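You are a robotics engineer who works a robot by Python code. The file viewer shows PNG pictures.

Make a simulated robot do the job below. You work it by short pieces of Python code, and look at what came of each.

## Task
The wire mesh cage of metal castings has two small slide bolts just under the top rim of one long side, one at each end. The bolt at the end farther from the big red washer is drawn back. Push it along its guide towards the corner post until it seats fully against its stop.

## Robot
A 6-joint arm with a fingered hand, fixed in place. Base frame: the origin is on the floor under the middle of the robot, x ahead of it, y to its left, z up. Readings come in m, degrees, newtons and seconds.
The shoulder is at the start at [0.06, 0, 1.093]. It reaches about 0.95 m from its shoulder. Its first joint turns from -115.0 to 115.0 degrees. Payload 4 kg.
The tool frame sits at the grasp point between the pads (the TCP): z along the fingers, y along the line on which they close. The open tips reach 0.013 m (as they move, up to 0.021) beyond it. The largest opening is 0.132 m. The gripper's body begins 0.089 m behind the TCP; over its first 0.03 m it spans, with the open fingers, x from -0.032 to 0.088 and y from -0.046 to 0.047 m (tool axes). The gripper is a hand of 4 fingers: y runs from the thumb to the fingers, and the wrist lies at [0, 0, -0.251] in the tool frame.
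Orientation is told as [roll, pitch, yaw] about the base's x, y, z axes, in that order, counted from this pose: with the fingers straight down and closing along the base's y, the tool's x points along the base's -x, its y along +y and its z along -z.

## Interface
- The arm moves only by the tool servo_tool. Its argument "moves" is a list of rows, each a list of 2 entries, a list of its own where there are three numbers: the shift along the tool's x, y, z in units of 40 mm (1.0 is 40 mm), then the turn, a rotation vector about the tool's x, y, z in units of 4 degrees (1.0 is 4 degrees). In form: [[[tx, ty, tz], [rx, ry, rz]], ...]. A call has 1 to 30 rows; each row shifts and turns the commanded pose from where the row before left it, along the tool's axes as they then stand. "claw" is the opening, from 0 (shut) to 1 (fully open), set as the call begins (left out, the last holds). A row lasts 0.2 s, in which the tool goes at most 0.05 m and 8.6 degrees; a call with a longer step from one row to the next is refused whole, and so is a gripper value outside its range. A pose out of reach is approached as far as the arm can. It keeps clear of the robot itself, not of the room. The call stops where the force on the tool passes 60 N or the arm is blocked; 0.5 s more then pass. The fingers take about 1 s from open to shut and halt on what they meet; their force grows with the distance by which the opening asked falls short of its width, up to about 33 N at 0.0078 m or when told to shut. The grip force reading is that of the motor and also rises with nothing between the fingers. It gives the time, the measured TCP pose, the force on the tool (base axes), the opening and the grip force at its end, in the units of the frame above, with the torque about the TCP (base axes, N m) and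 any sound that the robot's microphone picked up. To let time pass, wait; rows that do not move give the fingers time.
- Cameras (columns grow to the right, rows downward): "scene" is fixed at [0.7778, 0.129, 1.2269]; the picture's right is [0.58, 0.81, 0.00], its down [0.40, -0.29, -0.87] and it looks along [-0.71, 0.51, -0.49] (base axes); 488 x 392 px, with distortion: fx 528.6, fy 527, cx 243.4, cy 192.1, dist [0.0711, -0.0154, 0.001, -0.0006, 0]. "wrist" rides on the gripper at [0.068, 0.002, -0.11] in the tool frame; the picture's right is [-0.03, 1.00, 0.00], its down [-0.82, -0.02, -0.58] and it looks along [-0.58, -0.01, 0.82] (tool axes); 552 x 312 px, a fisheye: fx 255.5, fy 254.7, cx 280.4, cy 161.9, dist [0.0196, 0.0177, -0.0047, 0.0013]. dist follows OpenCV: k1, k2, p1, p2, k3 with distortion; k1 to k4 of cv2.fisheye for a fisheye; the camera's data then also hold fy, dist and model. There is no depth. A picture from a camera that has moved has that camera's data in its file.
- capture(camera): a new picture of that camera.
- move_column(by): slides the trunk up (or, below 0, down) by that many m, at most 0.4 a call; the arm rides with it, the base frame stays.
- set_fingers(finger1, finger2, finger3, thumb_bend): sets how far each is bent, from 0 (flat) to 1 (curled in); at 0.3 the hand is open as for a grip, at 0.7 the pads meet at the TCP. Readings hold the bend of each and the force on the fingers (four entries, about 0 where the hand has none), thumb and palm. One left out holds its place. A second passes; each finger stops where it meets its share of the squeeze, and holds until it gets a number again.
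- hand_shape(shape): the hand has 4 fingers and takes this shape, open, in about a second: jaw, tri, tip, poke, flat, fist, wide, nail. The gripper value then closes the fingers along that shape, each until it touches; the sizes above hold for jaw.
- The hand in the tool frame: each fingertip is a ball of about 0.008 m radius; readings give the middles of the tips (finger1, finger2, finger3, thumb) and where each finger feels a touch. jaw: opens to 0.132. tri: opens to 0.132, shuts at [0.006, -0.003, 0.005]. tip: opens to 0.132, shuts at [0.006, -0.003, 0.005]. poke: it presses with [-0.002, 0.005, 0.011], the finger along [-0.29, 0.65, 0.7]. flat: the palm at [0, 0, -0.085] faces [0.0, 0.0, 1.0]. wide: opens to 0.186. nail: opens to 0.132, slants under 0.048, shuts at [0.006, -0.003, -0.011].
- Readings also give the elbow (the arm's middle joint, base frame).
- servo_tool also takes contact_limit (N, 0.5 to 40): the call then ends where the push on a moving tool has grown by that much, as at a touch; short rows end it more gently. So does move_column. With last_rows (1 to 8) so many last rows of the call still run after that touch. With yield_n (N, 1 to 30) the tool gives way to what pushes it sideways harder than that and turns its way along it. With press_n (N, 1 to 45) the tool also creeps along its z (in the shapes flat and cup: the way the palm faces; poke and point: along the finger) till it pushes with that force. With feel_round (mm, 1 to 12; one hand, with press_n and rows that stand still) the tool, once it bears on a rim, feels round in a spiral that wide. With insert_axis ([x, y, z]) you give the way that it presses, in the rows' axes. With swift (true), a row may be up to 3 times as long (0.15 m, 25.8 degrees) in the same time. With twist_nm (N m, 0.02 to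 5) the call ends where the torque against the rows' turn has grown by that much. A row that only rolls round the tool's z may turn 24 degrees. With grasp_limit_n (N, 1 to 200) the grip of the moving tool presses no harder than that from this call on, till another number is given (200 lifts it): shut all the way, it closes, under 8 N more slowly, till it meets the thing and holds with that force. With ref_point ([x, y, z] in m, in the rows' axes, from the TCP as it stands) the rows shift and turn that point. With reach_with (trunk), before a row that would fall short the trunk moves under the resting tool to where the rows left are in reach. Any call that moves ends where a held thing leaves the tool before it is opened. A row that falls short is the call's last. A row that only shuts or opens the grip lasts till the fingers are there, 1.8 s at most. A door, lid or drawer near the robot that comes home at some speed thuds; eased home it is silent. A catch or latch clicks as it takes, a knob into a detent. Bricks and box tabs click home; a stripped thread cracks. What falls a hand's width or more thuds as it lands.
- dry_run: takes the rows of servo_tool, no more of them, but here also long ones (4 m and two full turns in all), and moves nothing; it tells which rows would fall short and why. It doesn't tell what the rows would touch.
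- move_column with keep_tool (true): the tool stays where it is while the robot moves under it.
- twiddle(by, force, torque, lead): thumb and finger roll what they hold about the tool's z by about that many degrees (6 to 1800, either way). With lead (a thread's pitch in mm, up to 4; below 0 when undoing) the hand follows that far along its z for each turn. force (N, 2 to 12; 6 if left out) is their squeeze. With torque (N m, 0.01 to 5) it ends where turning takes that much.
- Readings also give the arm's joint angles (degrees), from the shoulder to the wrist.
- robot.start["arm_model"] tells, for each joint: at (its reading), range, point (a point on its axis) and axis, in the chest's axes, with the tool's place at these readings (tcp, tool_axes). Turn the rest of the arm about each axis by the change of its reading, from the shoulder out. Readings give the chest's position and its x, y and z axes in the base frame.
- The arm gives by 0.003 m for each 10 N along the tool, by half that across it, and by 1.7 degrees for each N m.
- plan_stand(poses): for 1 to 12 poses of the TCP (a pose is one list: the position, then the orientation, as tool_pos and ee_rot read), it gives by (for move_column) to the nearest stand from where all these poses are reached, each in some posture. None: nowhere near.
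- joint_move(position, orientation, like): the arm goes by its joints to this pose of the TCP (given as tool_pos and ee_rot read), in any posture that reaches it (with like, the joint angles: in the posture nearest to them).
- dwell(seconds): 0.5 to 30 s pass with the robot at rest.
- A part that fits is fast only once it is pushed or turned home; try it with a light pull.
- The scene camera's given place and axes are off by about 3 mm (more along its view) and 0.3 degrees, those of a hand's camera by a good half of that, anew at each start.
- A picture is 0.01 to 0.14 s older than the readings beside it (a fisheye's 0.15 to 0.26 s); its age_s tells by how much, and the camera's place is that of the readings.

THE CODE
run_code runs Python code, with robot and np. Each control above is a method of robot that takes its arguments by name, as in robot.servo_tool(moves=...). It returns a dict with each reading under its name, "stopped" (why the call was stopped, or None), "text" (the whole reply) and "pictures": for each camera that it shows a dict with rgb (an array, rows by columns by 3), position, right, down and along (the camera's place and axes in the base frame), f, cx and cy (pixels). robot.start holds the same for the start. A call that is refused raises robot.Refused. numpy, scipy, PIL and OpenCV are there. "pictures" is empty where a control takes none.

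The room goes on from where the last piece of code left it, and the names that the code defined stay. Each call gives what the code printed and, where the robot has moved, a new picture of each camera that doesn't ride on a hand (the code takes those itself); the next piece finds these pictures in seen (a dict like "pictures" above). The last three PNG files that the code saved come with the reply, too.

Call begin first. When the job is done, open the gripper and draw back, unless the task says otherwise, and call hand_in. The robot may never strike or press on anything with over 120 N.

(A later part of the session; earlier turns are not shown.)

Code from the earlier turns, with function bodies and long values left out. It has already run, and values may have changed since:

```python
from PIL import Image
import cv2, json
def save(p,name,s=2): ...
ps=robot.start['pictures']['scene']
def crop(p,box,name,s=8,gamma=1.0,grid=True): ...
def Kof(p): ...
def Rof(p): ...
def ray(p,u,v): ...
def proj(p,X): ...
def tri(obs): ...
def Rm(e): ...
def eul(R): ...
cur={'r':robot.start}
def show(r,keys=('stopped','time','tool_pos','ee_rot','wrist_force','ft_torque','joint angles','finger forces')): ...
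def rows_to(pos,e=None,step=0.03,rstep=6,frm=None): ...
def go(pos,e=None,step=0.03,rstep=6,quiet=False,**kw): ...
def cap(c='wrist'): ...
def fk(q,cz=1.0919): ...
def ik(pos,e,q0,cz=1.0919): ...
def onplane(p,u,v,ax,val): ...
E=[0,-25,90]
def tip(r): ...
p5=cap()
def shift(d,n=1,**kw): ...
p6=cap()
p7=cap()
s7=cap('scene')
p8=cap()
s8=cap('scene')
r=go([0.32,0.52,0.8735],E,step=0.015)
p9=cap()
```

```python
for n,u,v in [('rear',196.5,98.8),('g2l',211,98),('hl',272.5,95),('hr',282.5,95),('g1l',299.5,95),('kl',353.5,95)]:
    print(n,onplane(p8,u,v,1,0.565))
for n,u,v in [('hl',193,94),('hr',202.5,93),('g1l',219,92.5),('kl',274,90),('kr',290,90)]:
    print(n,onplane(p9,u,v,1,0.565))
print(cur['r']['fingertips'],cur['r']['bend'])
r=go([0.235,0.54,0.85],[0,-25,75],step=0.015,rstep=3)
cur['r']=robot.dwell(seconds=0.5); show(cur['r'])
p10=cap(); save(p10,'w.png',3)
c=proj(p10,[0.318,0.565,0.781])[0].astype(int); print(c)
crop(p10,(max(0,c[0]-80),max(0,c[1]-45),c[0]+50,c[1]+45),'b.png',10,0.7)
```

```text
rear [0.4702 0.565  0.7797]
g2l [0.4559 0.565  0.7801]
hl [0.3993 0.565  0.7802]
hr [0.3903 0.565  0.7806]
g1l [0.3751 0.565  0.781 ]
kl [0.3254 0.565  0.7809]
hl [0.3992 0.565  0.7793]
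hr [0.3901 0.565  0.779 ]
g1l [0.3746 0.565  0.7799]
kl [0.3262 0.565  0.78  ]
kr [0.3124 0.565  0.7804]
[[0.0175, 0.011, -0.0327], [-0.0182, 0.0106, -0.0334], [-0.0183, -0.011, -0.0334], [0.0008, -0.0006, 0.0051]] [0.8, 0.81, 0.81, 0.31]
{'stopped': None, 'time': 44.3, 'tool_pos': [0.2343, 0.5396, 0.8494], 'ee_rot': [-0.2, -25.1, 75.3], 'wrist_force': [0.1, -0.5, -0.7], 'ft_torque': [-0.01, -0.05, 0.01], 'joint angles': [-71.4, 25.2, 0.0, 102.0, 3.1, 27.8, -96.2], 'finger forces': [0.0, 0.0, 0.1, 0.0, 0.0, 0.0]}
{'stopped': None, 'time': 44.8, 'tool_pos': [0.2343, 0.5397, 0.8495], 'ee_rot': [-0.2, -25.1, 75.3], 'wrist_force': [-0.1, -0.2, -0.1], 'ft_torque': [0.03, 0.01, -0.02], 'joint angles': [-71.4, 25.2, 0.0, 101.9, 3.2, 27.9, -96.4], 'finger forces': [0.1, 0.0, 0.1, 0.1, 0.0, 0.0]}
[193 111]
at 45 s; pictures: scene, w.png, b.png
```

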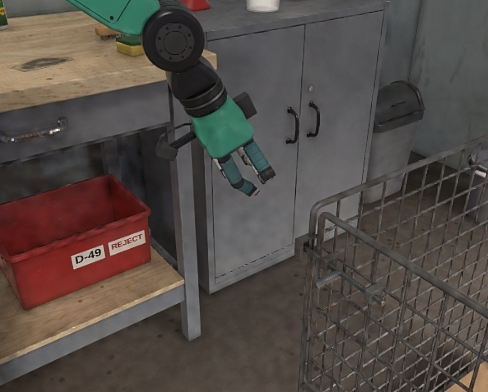

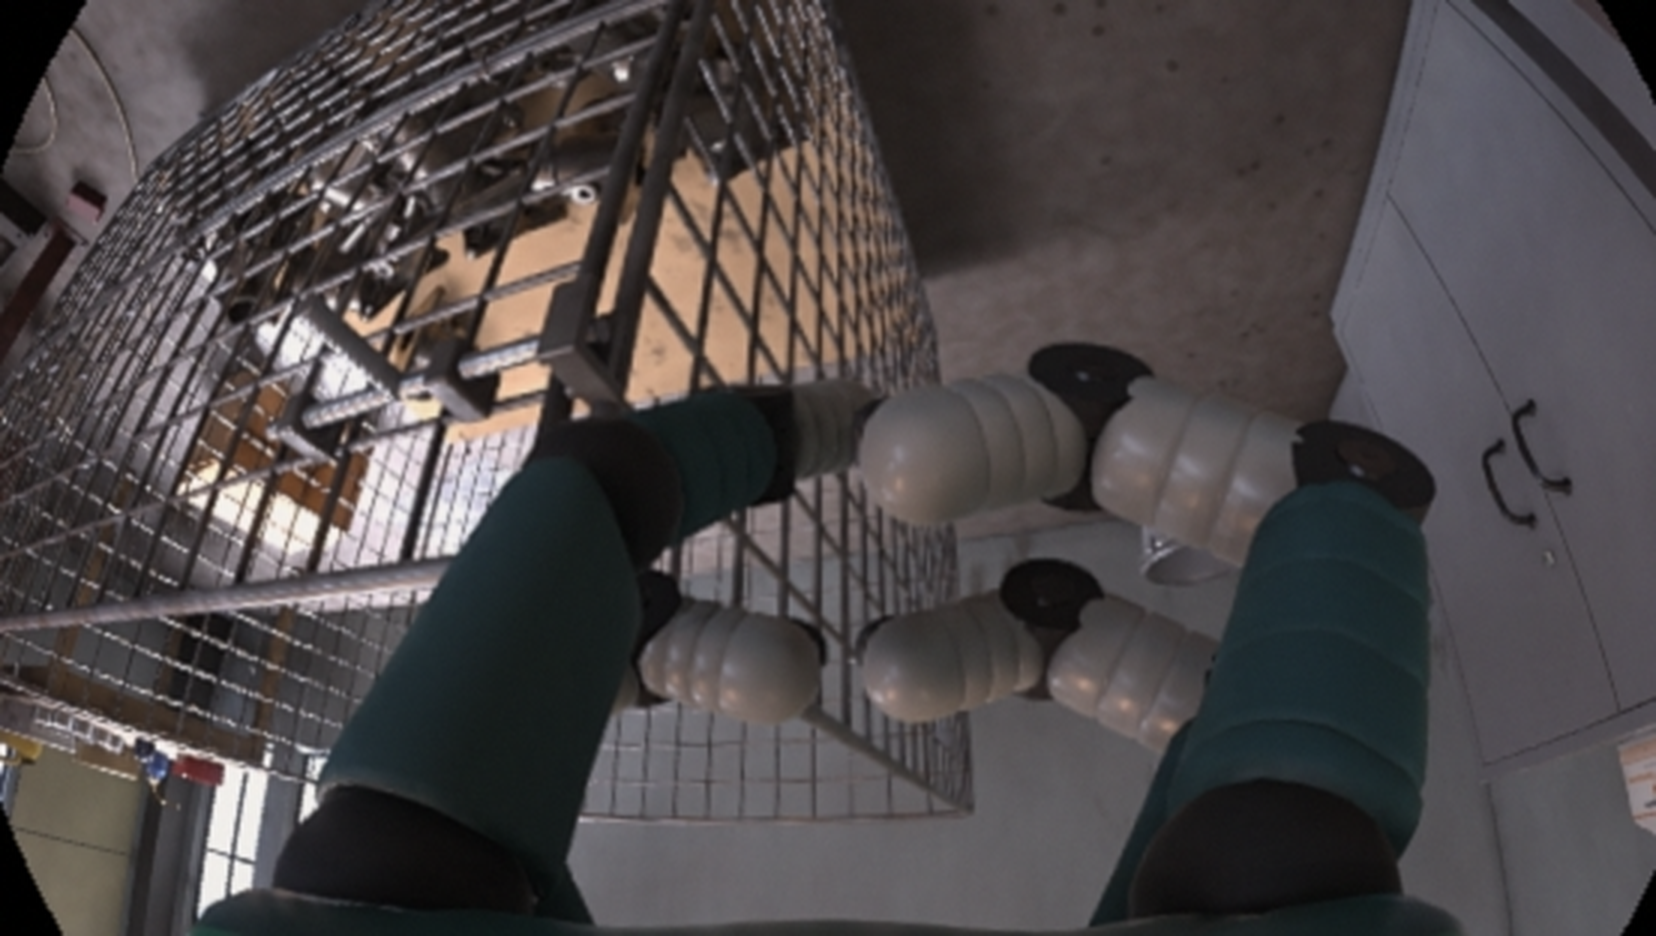

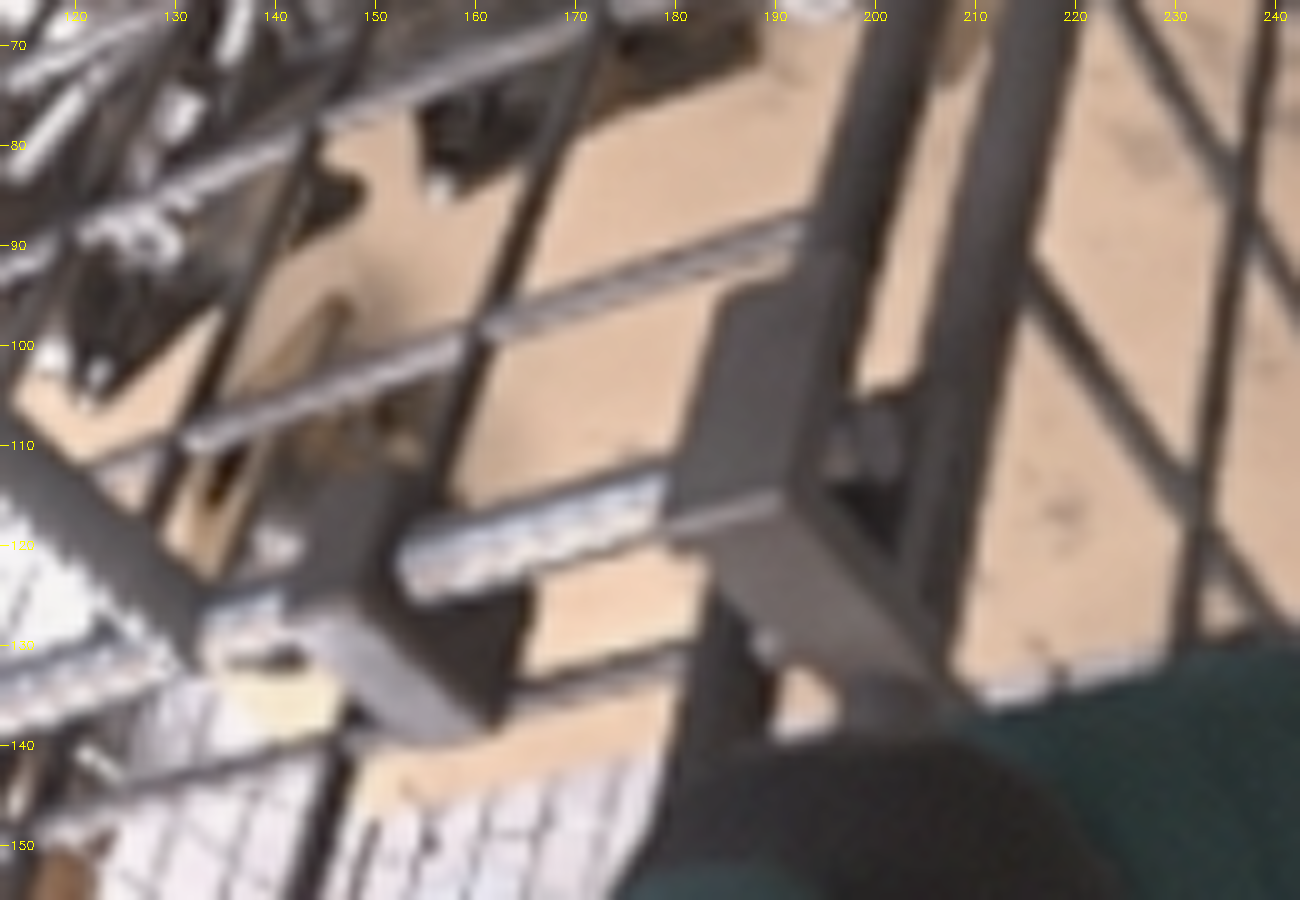

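```python
r=go([0.33,0.50,0.87],E,step=0.02,rstep=4,quiet=True)
r=go([0.425,0.50,0.83],E,step=0.015,quiet=True)
r=go([0.420,0.5395,0.7855],E,step=0.005,contact_limit=4)
print(tip(r))
sA=cap('scene')
for i in range(14):
    r=shift([-0.003,0,0],2,contact_limit=8)
    if abs(r['wrist_force'][0])>19: break
cur['r']=r=robot.dwell(seconds=1.0); show(r); print(tip(r))
sB=cap('scene'); crop(sB,(280,195,420,335),'s.png',8,0.7); p11=cap(); save(p11,'w.png',3)
```

```text
{'stopped': None, 'time': 51.1, 'tool_pos': [0.4193, 0.5395, 0.7854], 'ee_rot': [-0.1, -25.5, 89.9], 'wrist_force': [0.0, -0.4, 0.2], 'ft_torque': [0.0, -0.03, 0.01], 'joint angles': [-50.3, 43.0, 0.0, 81.7, 26.1, 38.2, -147.8], 'finger forces': [0.0, 0.0, 0.0, 0.0, 0.0, 0.0]}
[0.4199 0.541  0.7805]
None 51.8 tip [0.4178 0.5414 0.7815] F [-0.6, 0.4, -0.3] ff [0.0, 0.1, 0.0, 0.1, 0.1, 0.1] thumb [0.0008, -0.0006, 0.0051] []
None 52.6 tip [0.4139 0.5414 0.7803] F [-0.4, 0.4, -0.4] ff [0.1, 0.0, 0.0, 0.0, 0.0, 0.1] thumb [0.0008, -0.0006, 0.0051] []
None 53.4 tip [0.4115 0.54   0.7811] F [0.4, -0.2, 0.0] ff [0.1, 0.0, 0.0, 0.0, 0.0, 0.0] thumb [0.0008, -0.0006, 0.0051] []
None 54.2 tip [0.4074 0.5408 0.7806] F [0.3, -0.2, -0.1] ff [0.0, 0.1, 0.1, 0.1, 0.0, 0.0] thumb [0.0008, -0.0006, 0.0051] []
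None 54.8 tip [0.4047 0.5398 0.7816] F [0.9, 0.6, 0.4] ff [0.0, 0.1, 0.0, 0.0, 0.1, 0.0] thumb [0.0008, -0.0006, 0.0051] []
None 55.8 tip [0.4038 0.5426 0.7809] F [2.3, 0.9, -0.2] ff [0.0, 0.0, 0.0, 0.0, 2.0, 0.0] thumb [-0.0002, -0.0014, 0.0058] [('touch', [None, None, None, [-0.0003, 0.0048, 0.0057]])]
None 56.7 tip [0.4032 0.5428 0.7802] F [4.2, 0.4, 0.0] ff [0.0, 0.1, 0.0, 0.1, 5.0, 0.0] thumb [-0.0004, -0.0032, 0.0061] [('touch', [None, None, None, [0.0002, 0.0027, 0.0052]])]
None 57.3 tip [0.403  0.542  0.7807] F [8.0, -0.4, 1.6] ff [0.0, 0.0, 0.0, 0.0, 8.6, 0.1] thumb [0.0, -0.0031, 0.0068] [('touch', [None, None, None, [0.0001, 0.0012, 0.0069]])]
None 58.3 tip [0.4021 0.5417 0.7798] F [13.3, 0.6, 0.9] ff [0.1, 0.0, 0.1, 0.0, 13.4, 0.0] thumb [0.0004, -0.0046, 0.0069] [('touch', [None, None, None, [-0.0004, 0.0007, 0.0073]])]
None 59.2 tip [0.4017 0.5419 0.7801] F [19.2, 0.7, 0.3] ff [0.0, 0.0, 0.0, 0.1, 19.3, 0.1] thumb [0.0004, -0.0046, 0.0069] [('touch', [None, None, None, [0.0, 0.0003, 0.0066]])]
{'stopped': None, 'time': 60.2, 'tool_pos': [0.3987, 0.5401, 0.7863], 'ee_rot': [-0.7, -25.5, 90.0], 'wrist_force': [22.6, 1.5, -1.6], 'ft_torque': [0.01, -0.17, -0.06], 'joint angles': [-52.3, 40.7, 0.0, 85.9, 26.0, 35.1, -146.8], 'finger forces': [0.0, 0.1, 0.0, 0.0, 22.9, 0.1]}
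[0.4016 0.5425 0.7799]
at 60 s; pictures: scene, s.png, w.png
```

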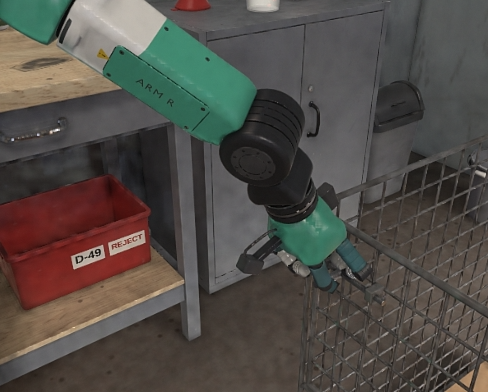

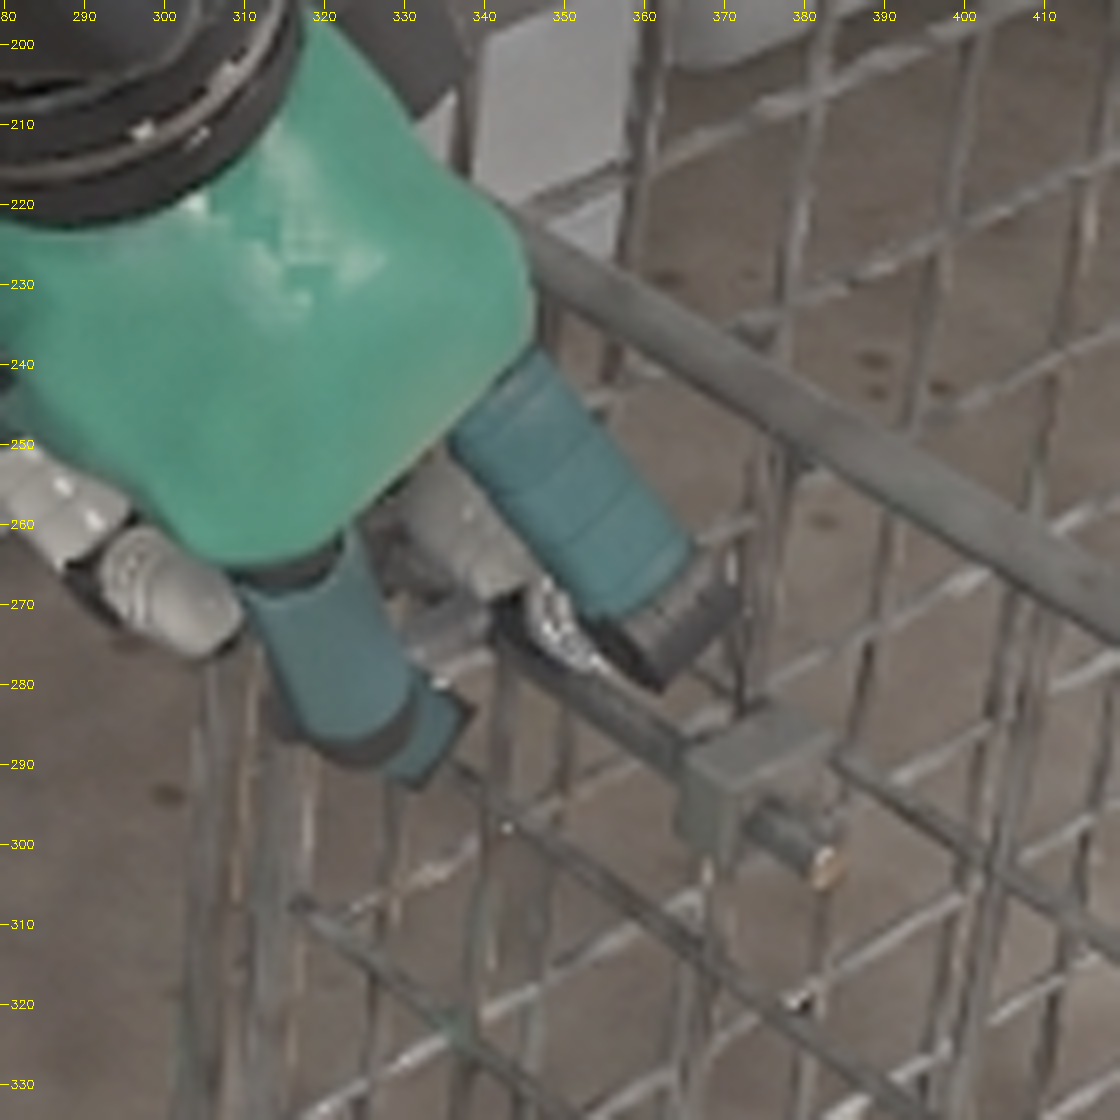

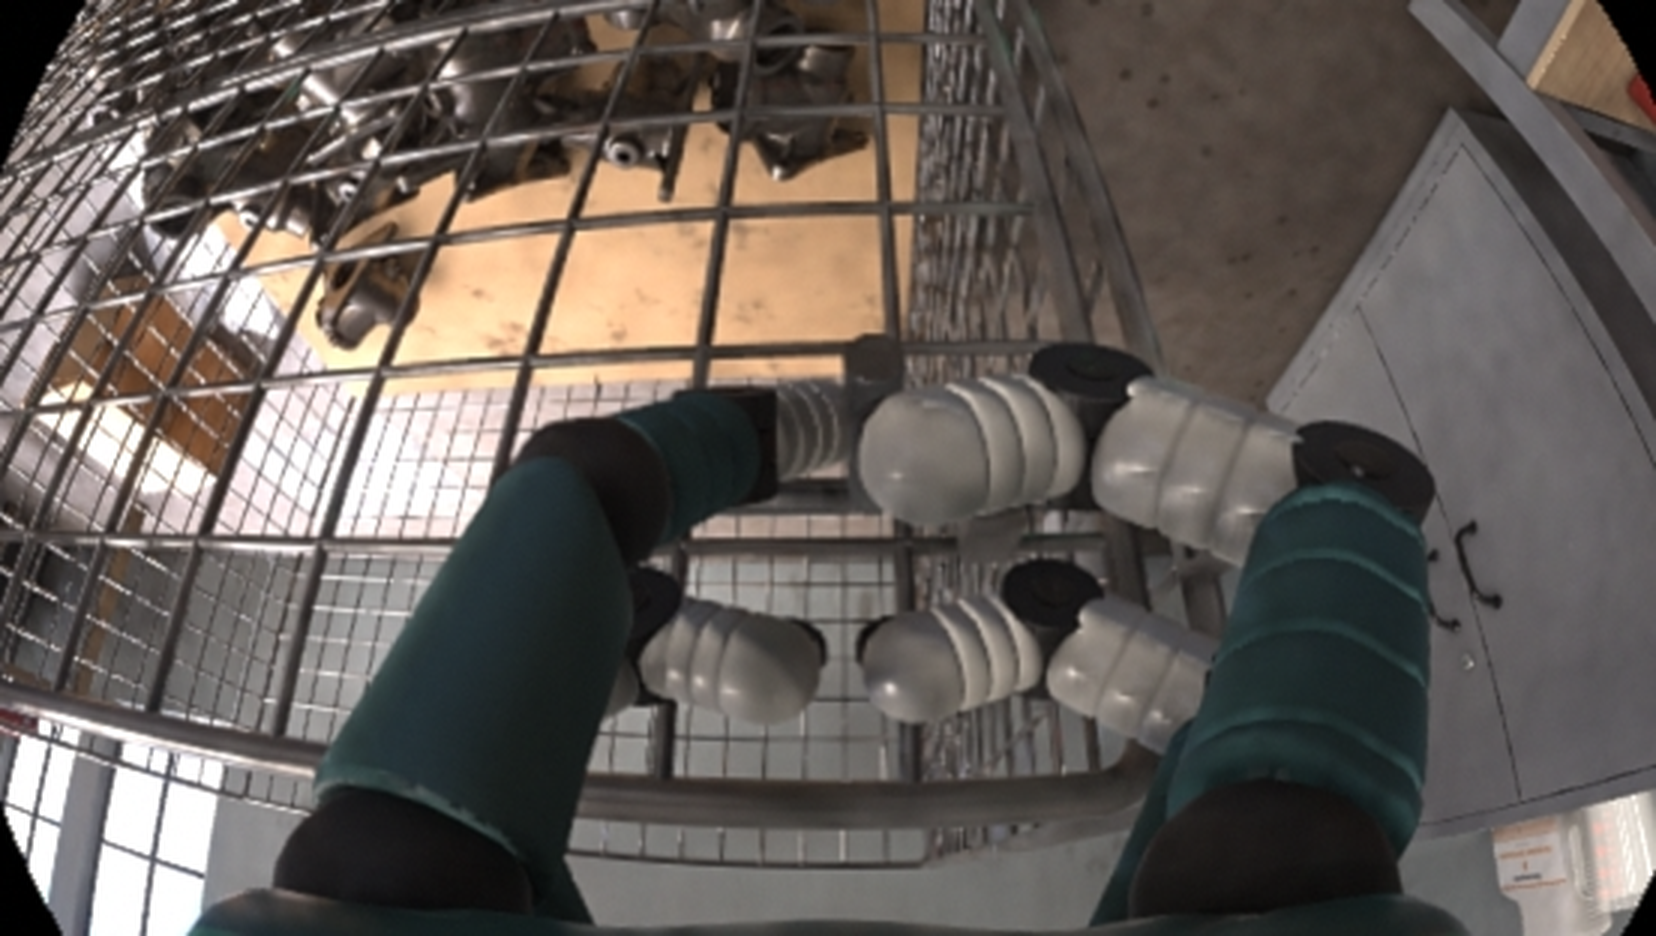

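```python
r=shift([0.036,0,0],8)
r=go([0.428,0.49,0.83],E,step=0.01)
r=go([0.39,0.511,0.8735],E,step=0.015)
cur['r']=robot.dwell(seconds=1.0)
p12=cap(); crop(p12,(120,30,420,150),'a.png',5,0.8)
tg=([0.76,0.44,0.95],[0,-30,20])
r=go([0.45,0.45,0.96],E,step=0.02,quiet=True)
d=robot.dry_run(moves=rows_to(*tg,step=0.02,rstep=4))['text']; print(d)
if 'every row' in d:
    r=go(*tg,step=0.02,rstep=4)
    cur['r']=robot.dwell(seconds=0.5)
    p13=cap(); save(p13,'w.png',3)
    c=proj(p13,[1.24,0.565,0.781])[0].astype(int); print(c)
    crop(p13,(c[0]-40,c[1]-35,c[0]+40,c[1]+35),'b.png',14,0.7)
```

```text
None 62.4 tip [0.4127 0.5385 0.7833] F [0.5, 0.3, 0.2] ff [0.0, 0.1, 0.0, 0.0, 0.0, 0.1] thumb [0.001, 0.011, 0.0017] []
{'stopped': None, 'time': 64.2, 'tool_pos': [0.4292, 0.4915, 0.829], 'ee_rot': [0.0, -25.2, 89.7], 'wrist_force': [0.0, -0.5, 0.4], 'ft_torque': [-0.01, 0.0, -0.01], 'joint angles': [-46.2, 35.9, 0.0, 86.5, 26.1, 41.8, -150.8], 'finger forces': [0.1, 0.0, 0.0, 0.0, 0.1, 0.0]}
{'stopped': None, 'time': 65.7, 'tool_pos': [0.3891, 0.5106, 0.8754], 'ee_rot': [-0.1, -25.2, 90.3], 'wrist_force': [0.4, -0.2, 0.5], 'ft_torque': [-0.01, -0.02, -0.02], 'joint angles': [-50.8, 31.6, 0.0, 85.2, 22.2, 45.4, -142.7], 'finger forces': [0.0, 0.0, 0.0, 0.0, 0.0, 0.0]}
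would fall short: row 14, 15, 16, 17, 18 (row 14: the arm is stretched; short by 0.018 m and 4.0 degrees; no clear posture reaches the last pose from here; it does with the tool turned by [10.0, -28.0, 0.0] degrees about the base axes; with reach_with the robot looks for a place from which the rows are in reach)
fingertips at the last pose, as now bent (base frame): [[0.727, 0.438, 0.968], [0.757, 0.448, 0.986], [0.764, 0.427, 0.986], [0.764, 0.439, 0.944]]
at 69 s; pictures: scene, a.png
```

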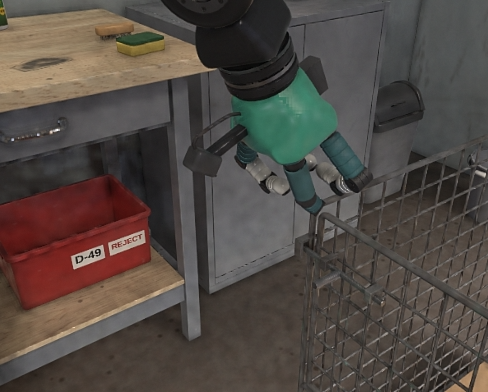

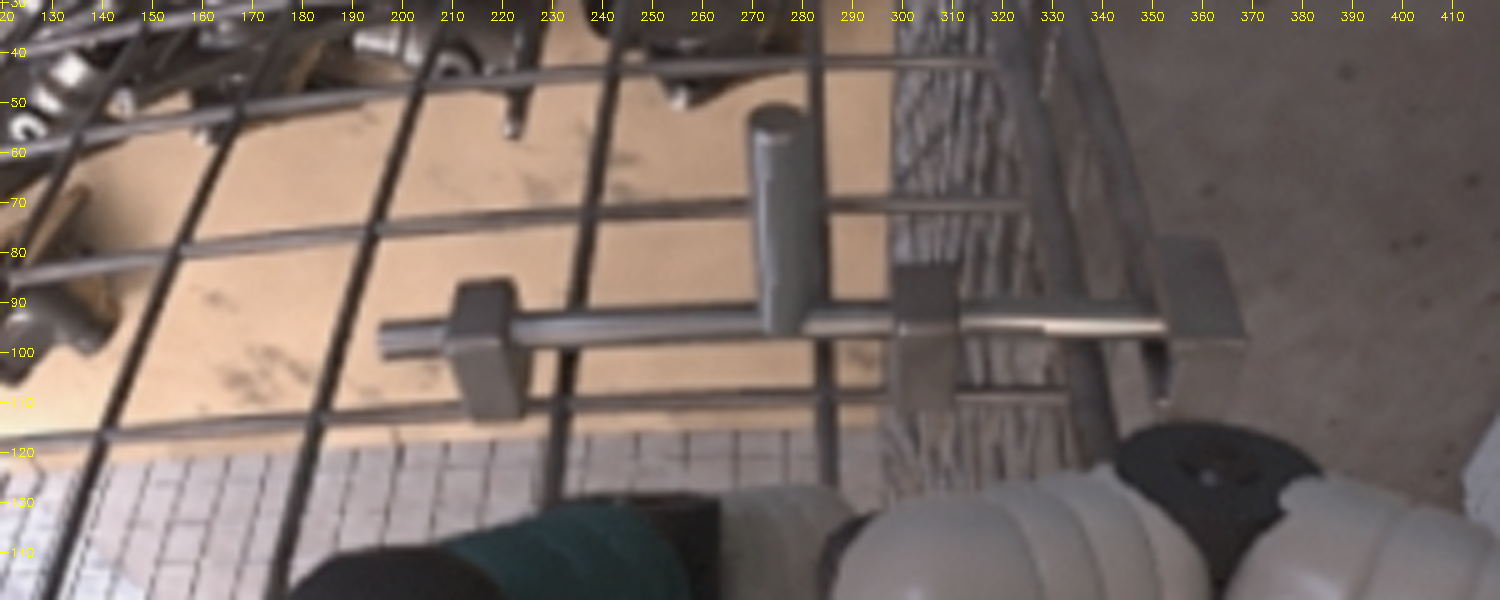

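```python
tg=([0.72,0.42,0.90],[0,-42,25])
d=robot.dry_run(moves=rows_to(*tg,step=0.02,rstep=4))['text']; print(d)
if 'every row' in d:
    r=go(*tg,step=0.02,rstep=4)
    cur['r']=robot.dwell(seconds=0.5)
    p13=cap(); save(p13,'w.png',3)
    c=proj(p13,[1.24,0.565,0.781])[0].astype(int); print(c)
    crop(p13,(c[0]-40,c[1]-35,c[0]+40,c[1]+35),'b.png',14,0.7)
```

```text
every row is in reach
fingertips at the last pose, as now bent (base frame): [[0.684, 0.413, 0.911], [0.708, 0.425, 0.935], [0.718, 0.405, 0.935], [0.725, 0.42, 0.894]]
{'stopped': None, 'time': 72.6, 'tool_pos': [0.72, 0.4189, 0.8985], 'ee_rot': [0.3, -42.0, 24.4], 'wrist_force': [-1.1, 0.7, 0.9], 'ft_torque': [-0.04, 0.0, 0.0], 'joint angles': [-34.3, 48.2, 0.0, 56.5, -11.4, 34.2, -73.0], 'finger forces': [0.1, 0.1, 0.0, 0.1, 0.0, 0.1]}
[252 160]
at 73 s; pictures: scene, w.png, b.png
```

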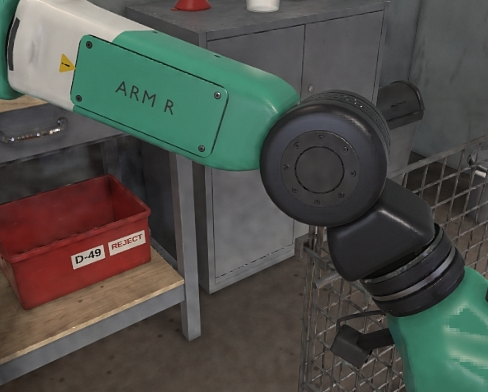

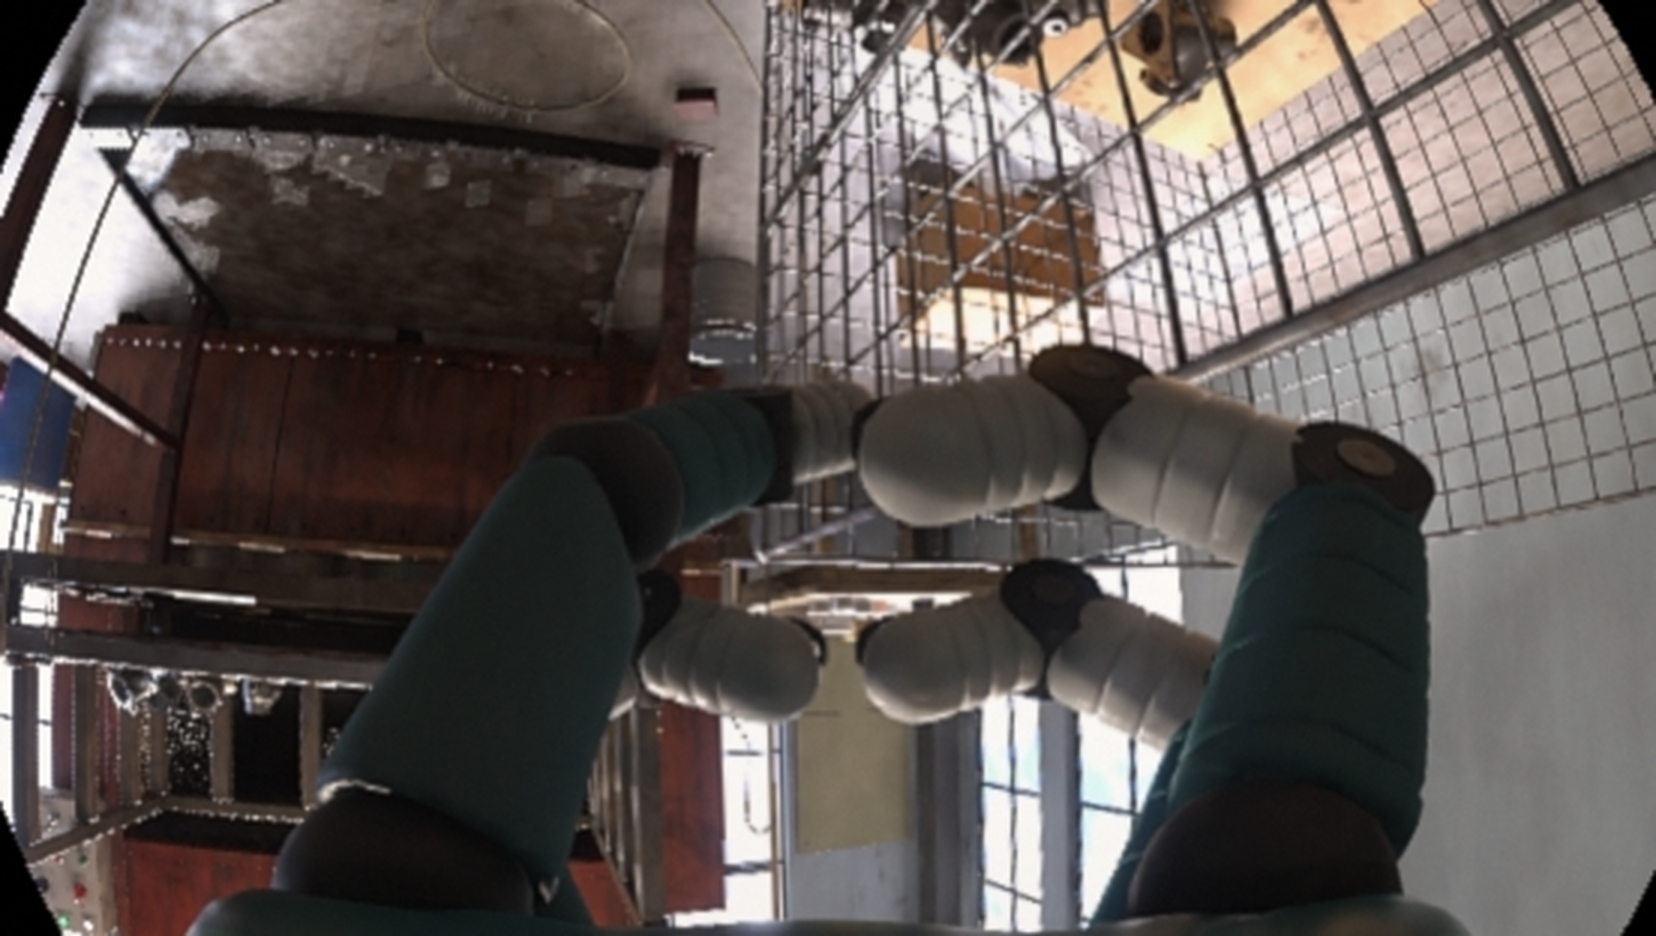

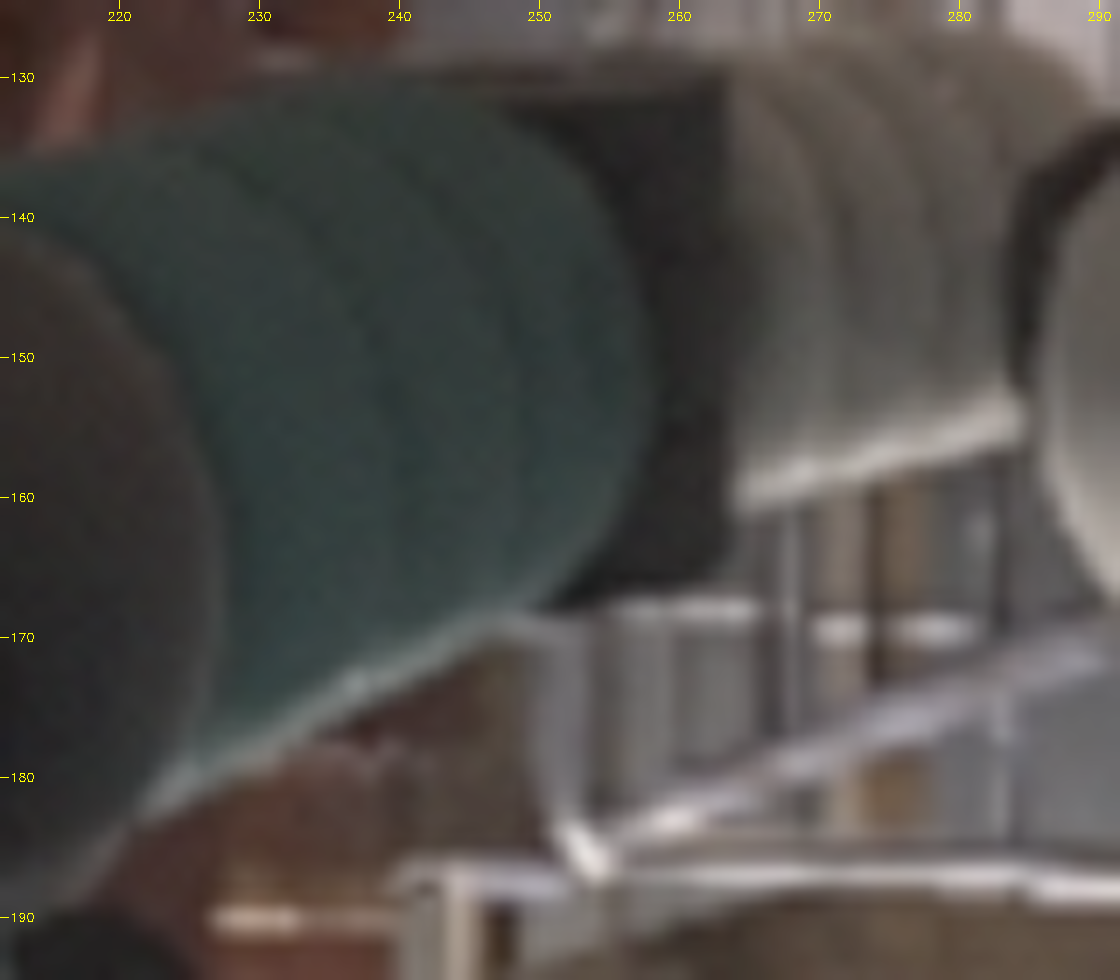

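```python
r=robot.hand_shape(shape='jaw'); cur['r']=r
cur['r']=robot.dwell(seconds=0.5)
p14=cap(); c=proj(p14,[1.24,0.565,0.781])[0].astype(int)
crop(p14,(c[0]-35,c[1]-30,c[0]+35,c[1]+30),'b.png',14,0.7)
r=go([0.45,0.42,0.97],[0,-15,10],step=0.025,rstep=4)
r=go([0.26,0.43,0.96],[0,0,0],step=0.025,rstep=4)
cur['r']=r=robot.dwell(seconds=2); show(r); print(r['width'],r['shape'])
sF=cap('scene'); crop(sF,(280,195,420,335),'s.png',8,0.7)
df=np.abs(sF['rgb'].astype(int)-ps['rgb'].astype(int)).max(2)
Image.fromarray(np.hstack([ps['rgb'],sF['rgb'],np.repeat(np.clip(df*4,0,255).astype(np.uint8)[...,None],3,2)])).save('d.png')
```

```text
{'stopped': None, 'time': 77.3, 'tool_pos': [0.4517, 0.4202, 0.9683], 'ee_rot': [-0.3, -15.3, 10.1], 'wrist_force': [0.3, -0.3, 0.8], 'ft_torque': [0.02, 0.0, 0.02], 'joint angles': [-51.5, 28.7, 0.0, 69.3, -11.0, 70.9, -45.8], 'finger forces': [0.0, 0.1, 0.1, 0.0, 0.0, 0.1]}
{'stopped': None, 'time': 79.4, 'tool_pos': [0.2588, 0.4282, 0.9605], 'ee_rot': [0.1, 0.0, 0.1], 'wrist_force': [-0.1, -0.1, 0.3], 'ft_torque': [-0.01, -0.01, 0.01], 'joint angles': [-65.1, 20.6, 0.0, 82.5, 0.0, 76.8, -24.9], 'finger forces': [0.0, 0.0, 0.0, 0.0, 0.0, 0.0]}
{'stopped': None, 'time': 81.4, 'tool_pos': [0.2591, 0.4281, 0.9605], 'ee_rot': [0.1, 0.1, 0.1], 'wrist_force': [0.5, 0.2, 0.4], 'ft_torque': [-0.02, 0.03, -0.04], 'joint angles': [-65.0, 20.6, 0.0, 82.5, 0.1, 76.9, -25.1], 'finger forces': [0.1, 0.1, 0.0, 0.0, 0.0, 0.0]}
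0.1314 jaw
at 81 s; pictures: scene, b.png, s.png, d.png
```

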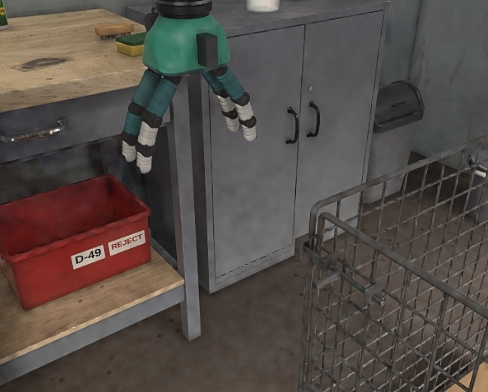

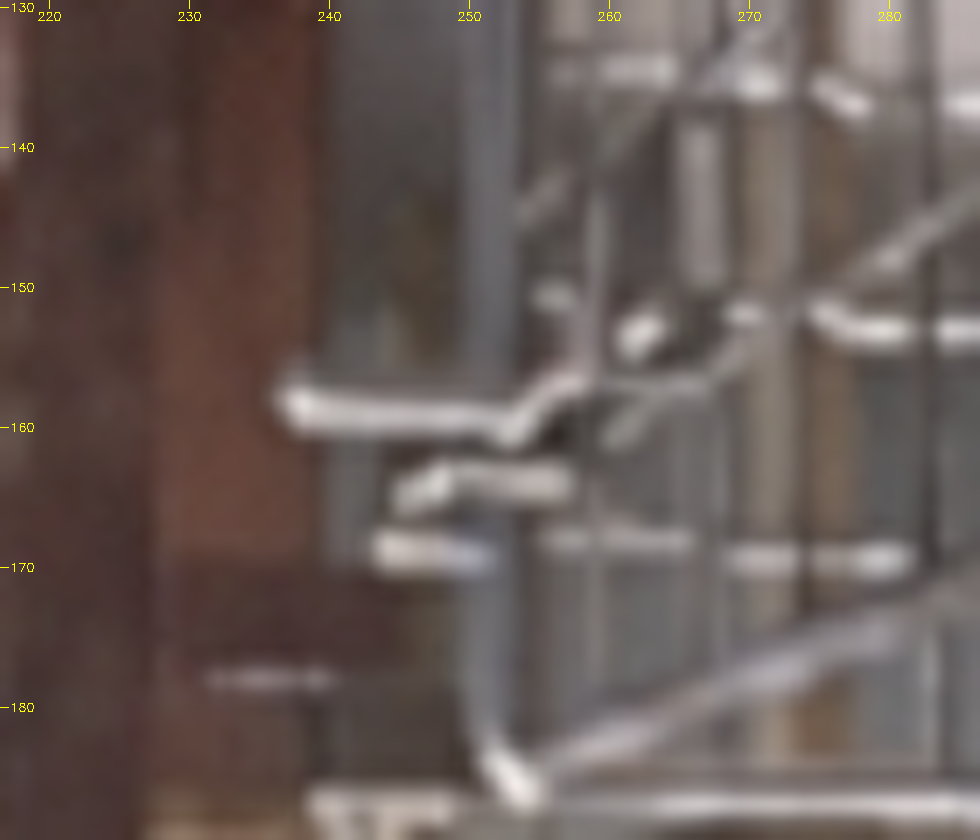

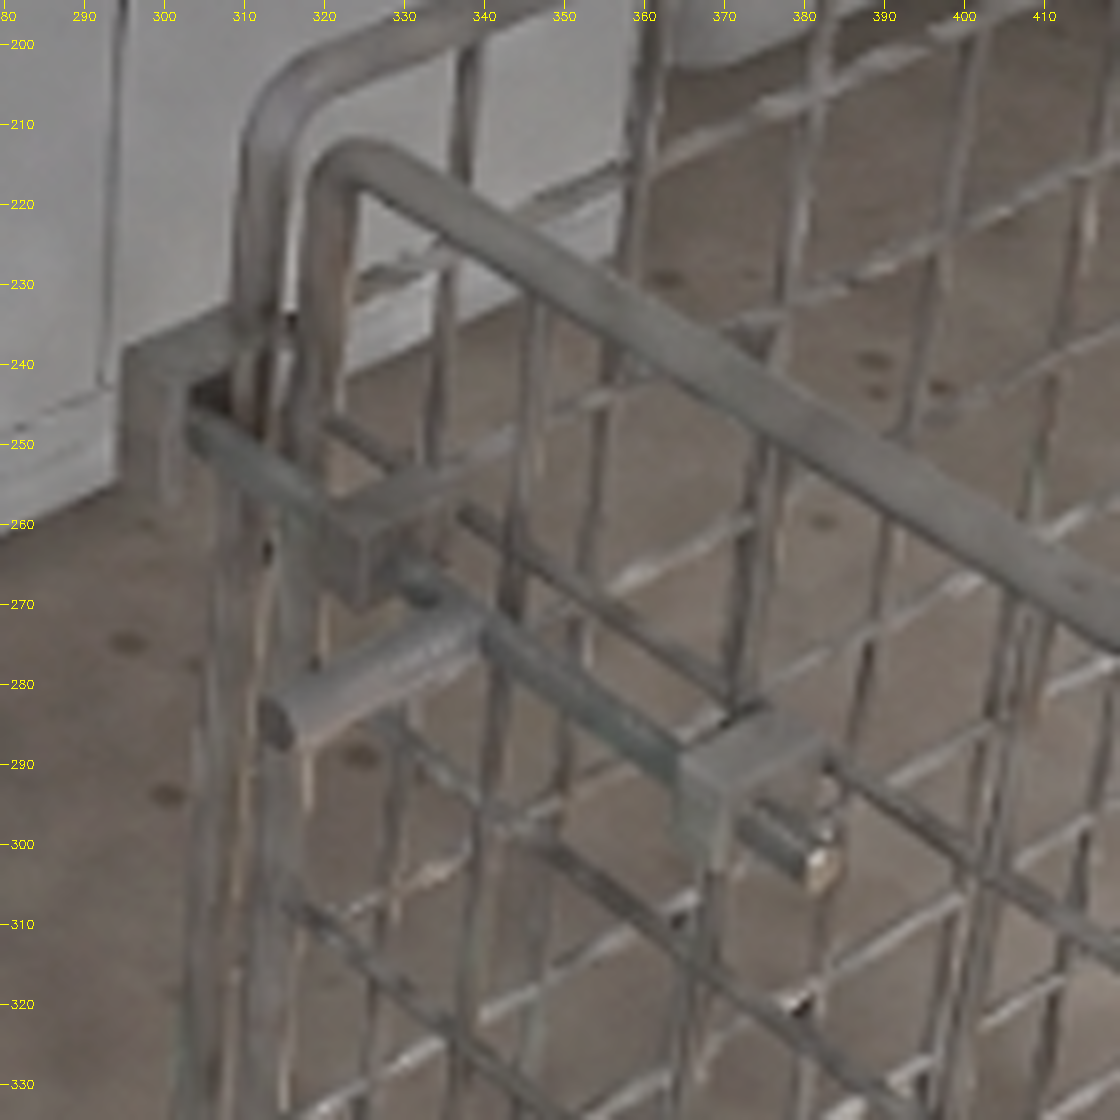

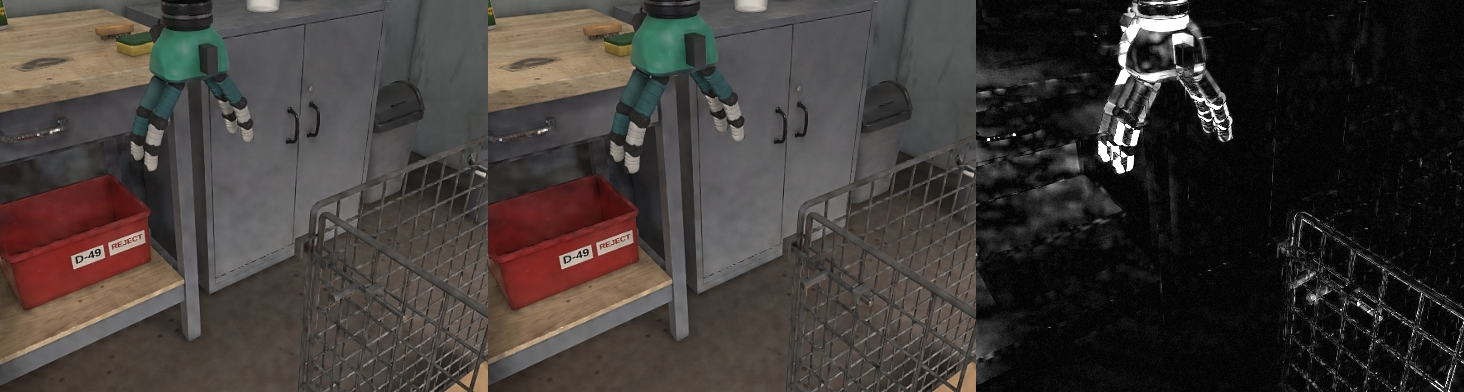

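```python
robot.dwell(seconds=6); sG=cap('scene')
def sh(a,b,box):
    x0,y0,x1,y1=box
    g=lambda p: cv2.cvtColor(p['rgb'],cv2.COLOR_RGB2GRAY)[y0:y1,x0:x1].astype(np.float32)
    W=np.eye(2,3,dtype=np.float32)
    try:
        cc,W=cv2.findTransformECC(g(a),g(b),W,cv2.MOTION_TRANSLATION); return W[:,2].round(2),round(cc,2)
    except Exception as e: return None
for n,s in [('s8',s8),('sB',sB),('sF',sF),('sG',sG)]:
    print(n,'panel',sh(ps,s,(400,255,470,310)),'other side',sh(ps,s,(400,150,465,200)),'bolt vs s8',sh(s8,s,(374,294,388,308)),'guide vs s8',sh(s8,s,(362,280,384,296)))
crop(sG,(280,195,420,335),'s.png',8,0.7)
```

```text
s8 panel (array([-0.16,  0.31], dtype=float32), 0.88) other side (array([-0.  ,  0.01], dtype=float32), 1.0) bolt vs s8 (array([-0.,  0.], dtype=float32), 1.0) guide vs s8 (array([0., 0.], dtype=float32), 1.0)
sB panel (array([-0.02,  0.01], dtype=float32), 0.98) other side (array([-0.03,  0.02], dtype=float32), 1.0) bolt vs s8 (array([-0.09, -0.4 ], dtype=float32), 0.72) guide vs s8 (array([ 0.69, -0.2 ], dtype=float32), 0.91)
sF panel (array([-0.39,  0.57], dtype=float32), 0.89) other side (array([-0.02,  0.02], dtype=float32), 1.0) bolt vs s8 (array([-0.77, -0.09], dtype=float32), 0.85) guide vs s8 (array([-0.63,  0.09], dtype=float32), 0.89)
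sG panel (array([-0.39,  0.56], dtype=float32), 0.89) other side (array([-0.  ,  0.02], dtype=float32), 1.0) bolt vs s8 (array([-0.77, -0.04], dtype=float32), 0.88) guide vs s8 (array([-0.69,  0.1 ], dtype=float32), 0.89)
at 87 s; pictures: scene, s.png
```

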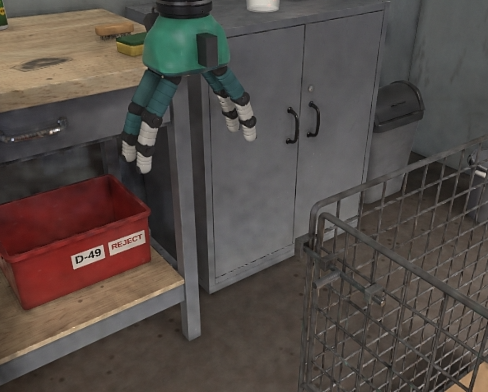

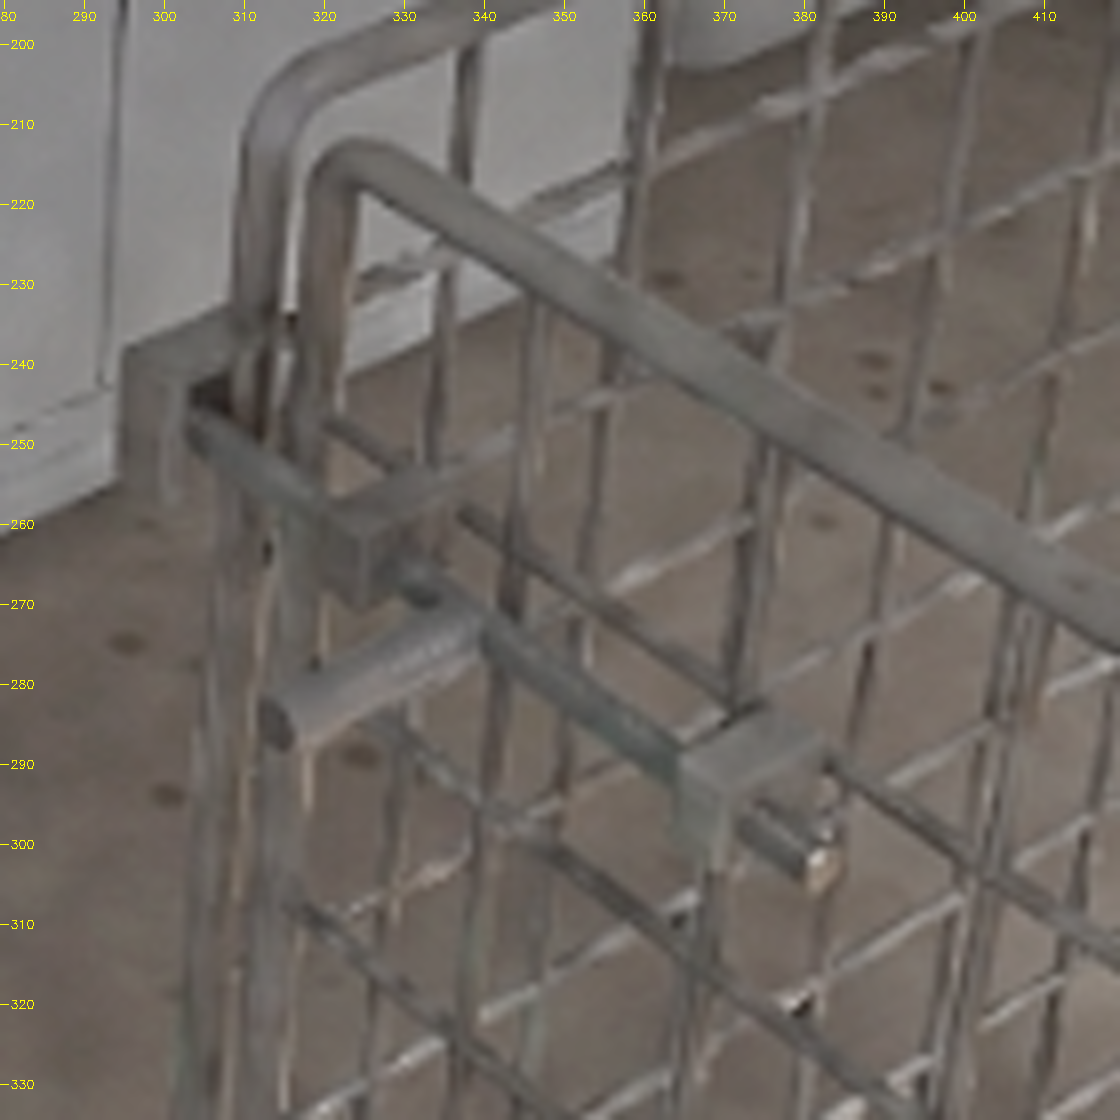

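Request:
hand_in()

```text
Handed in.
```

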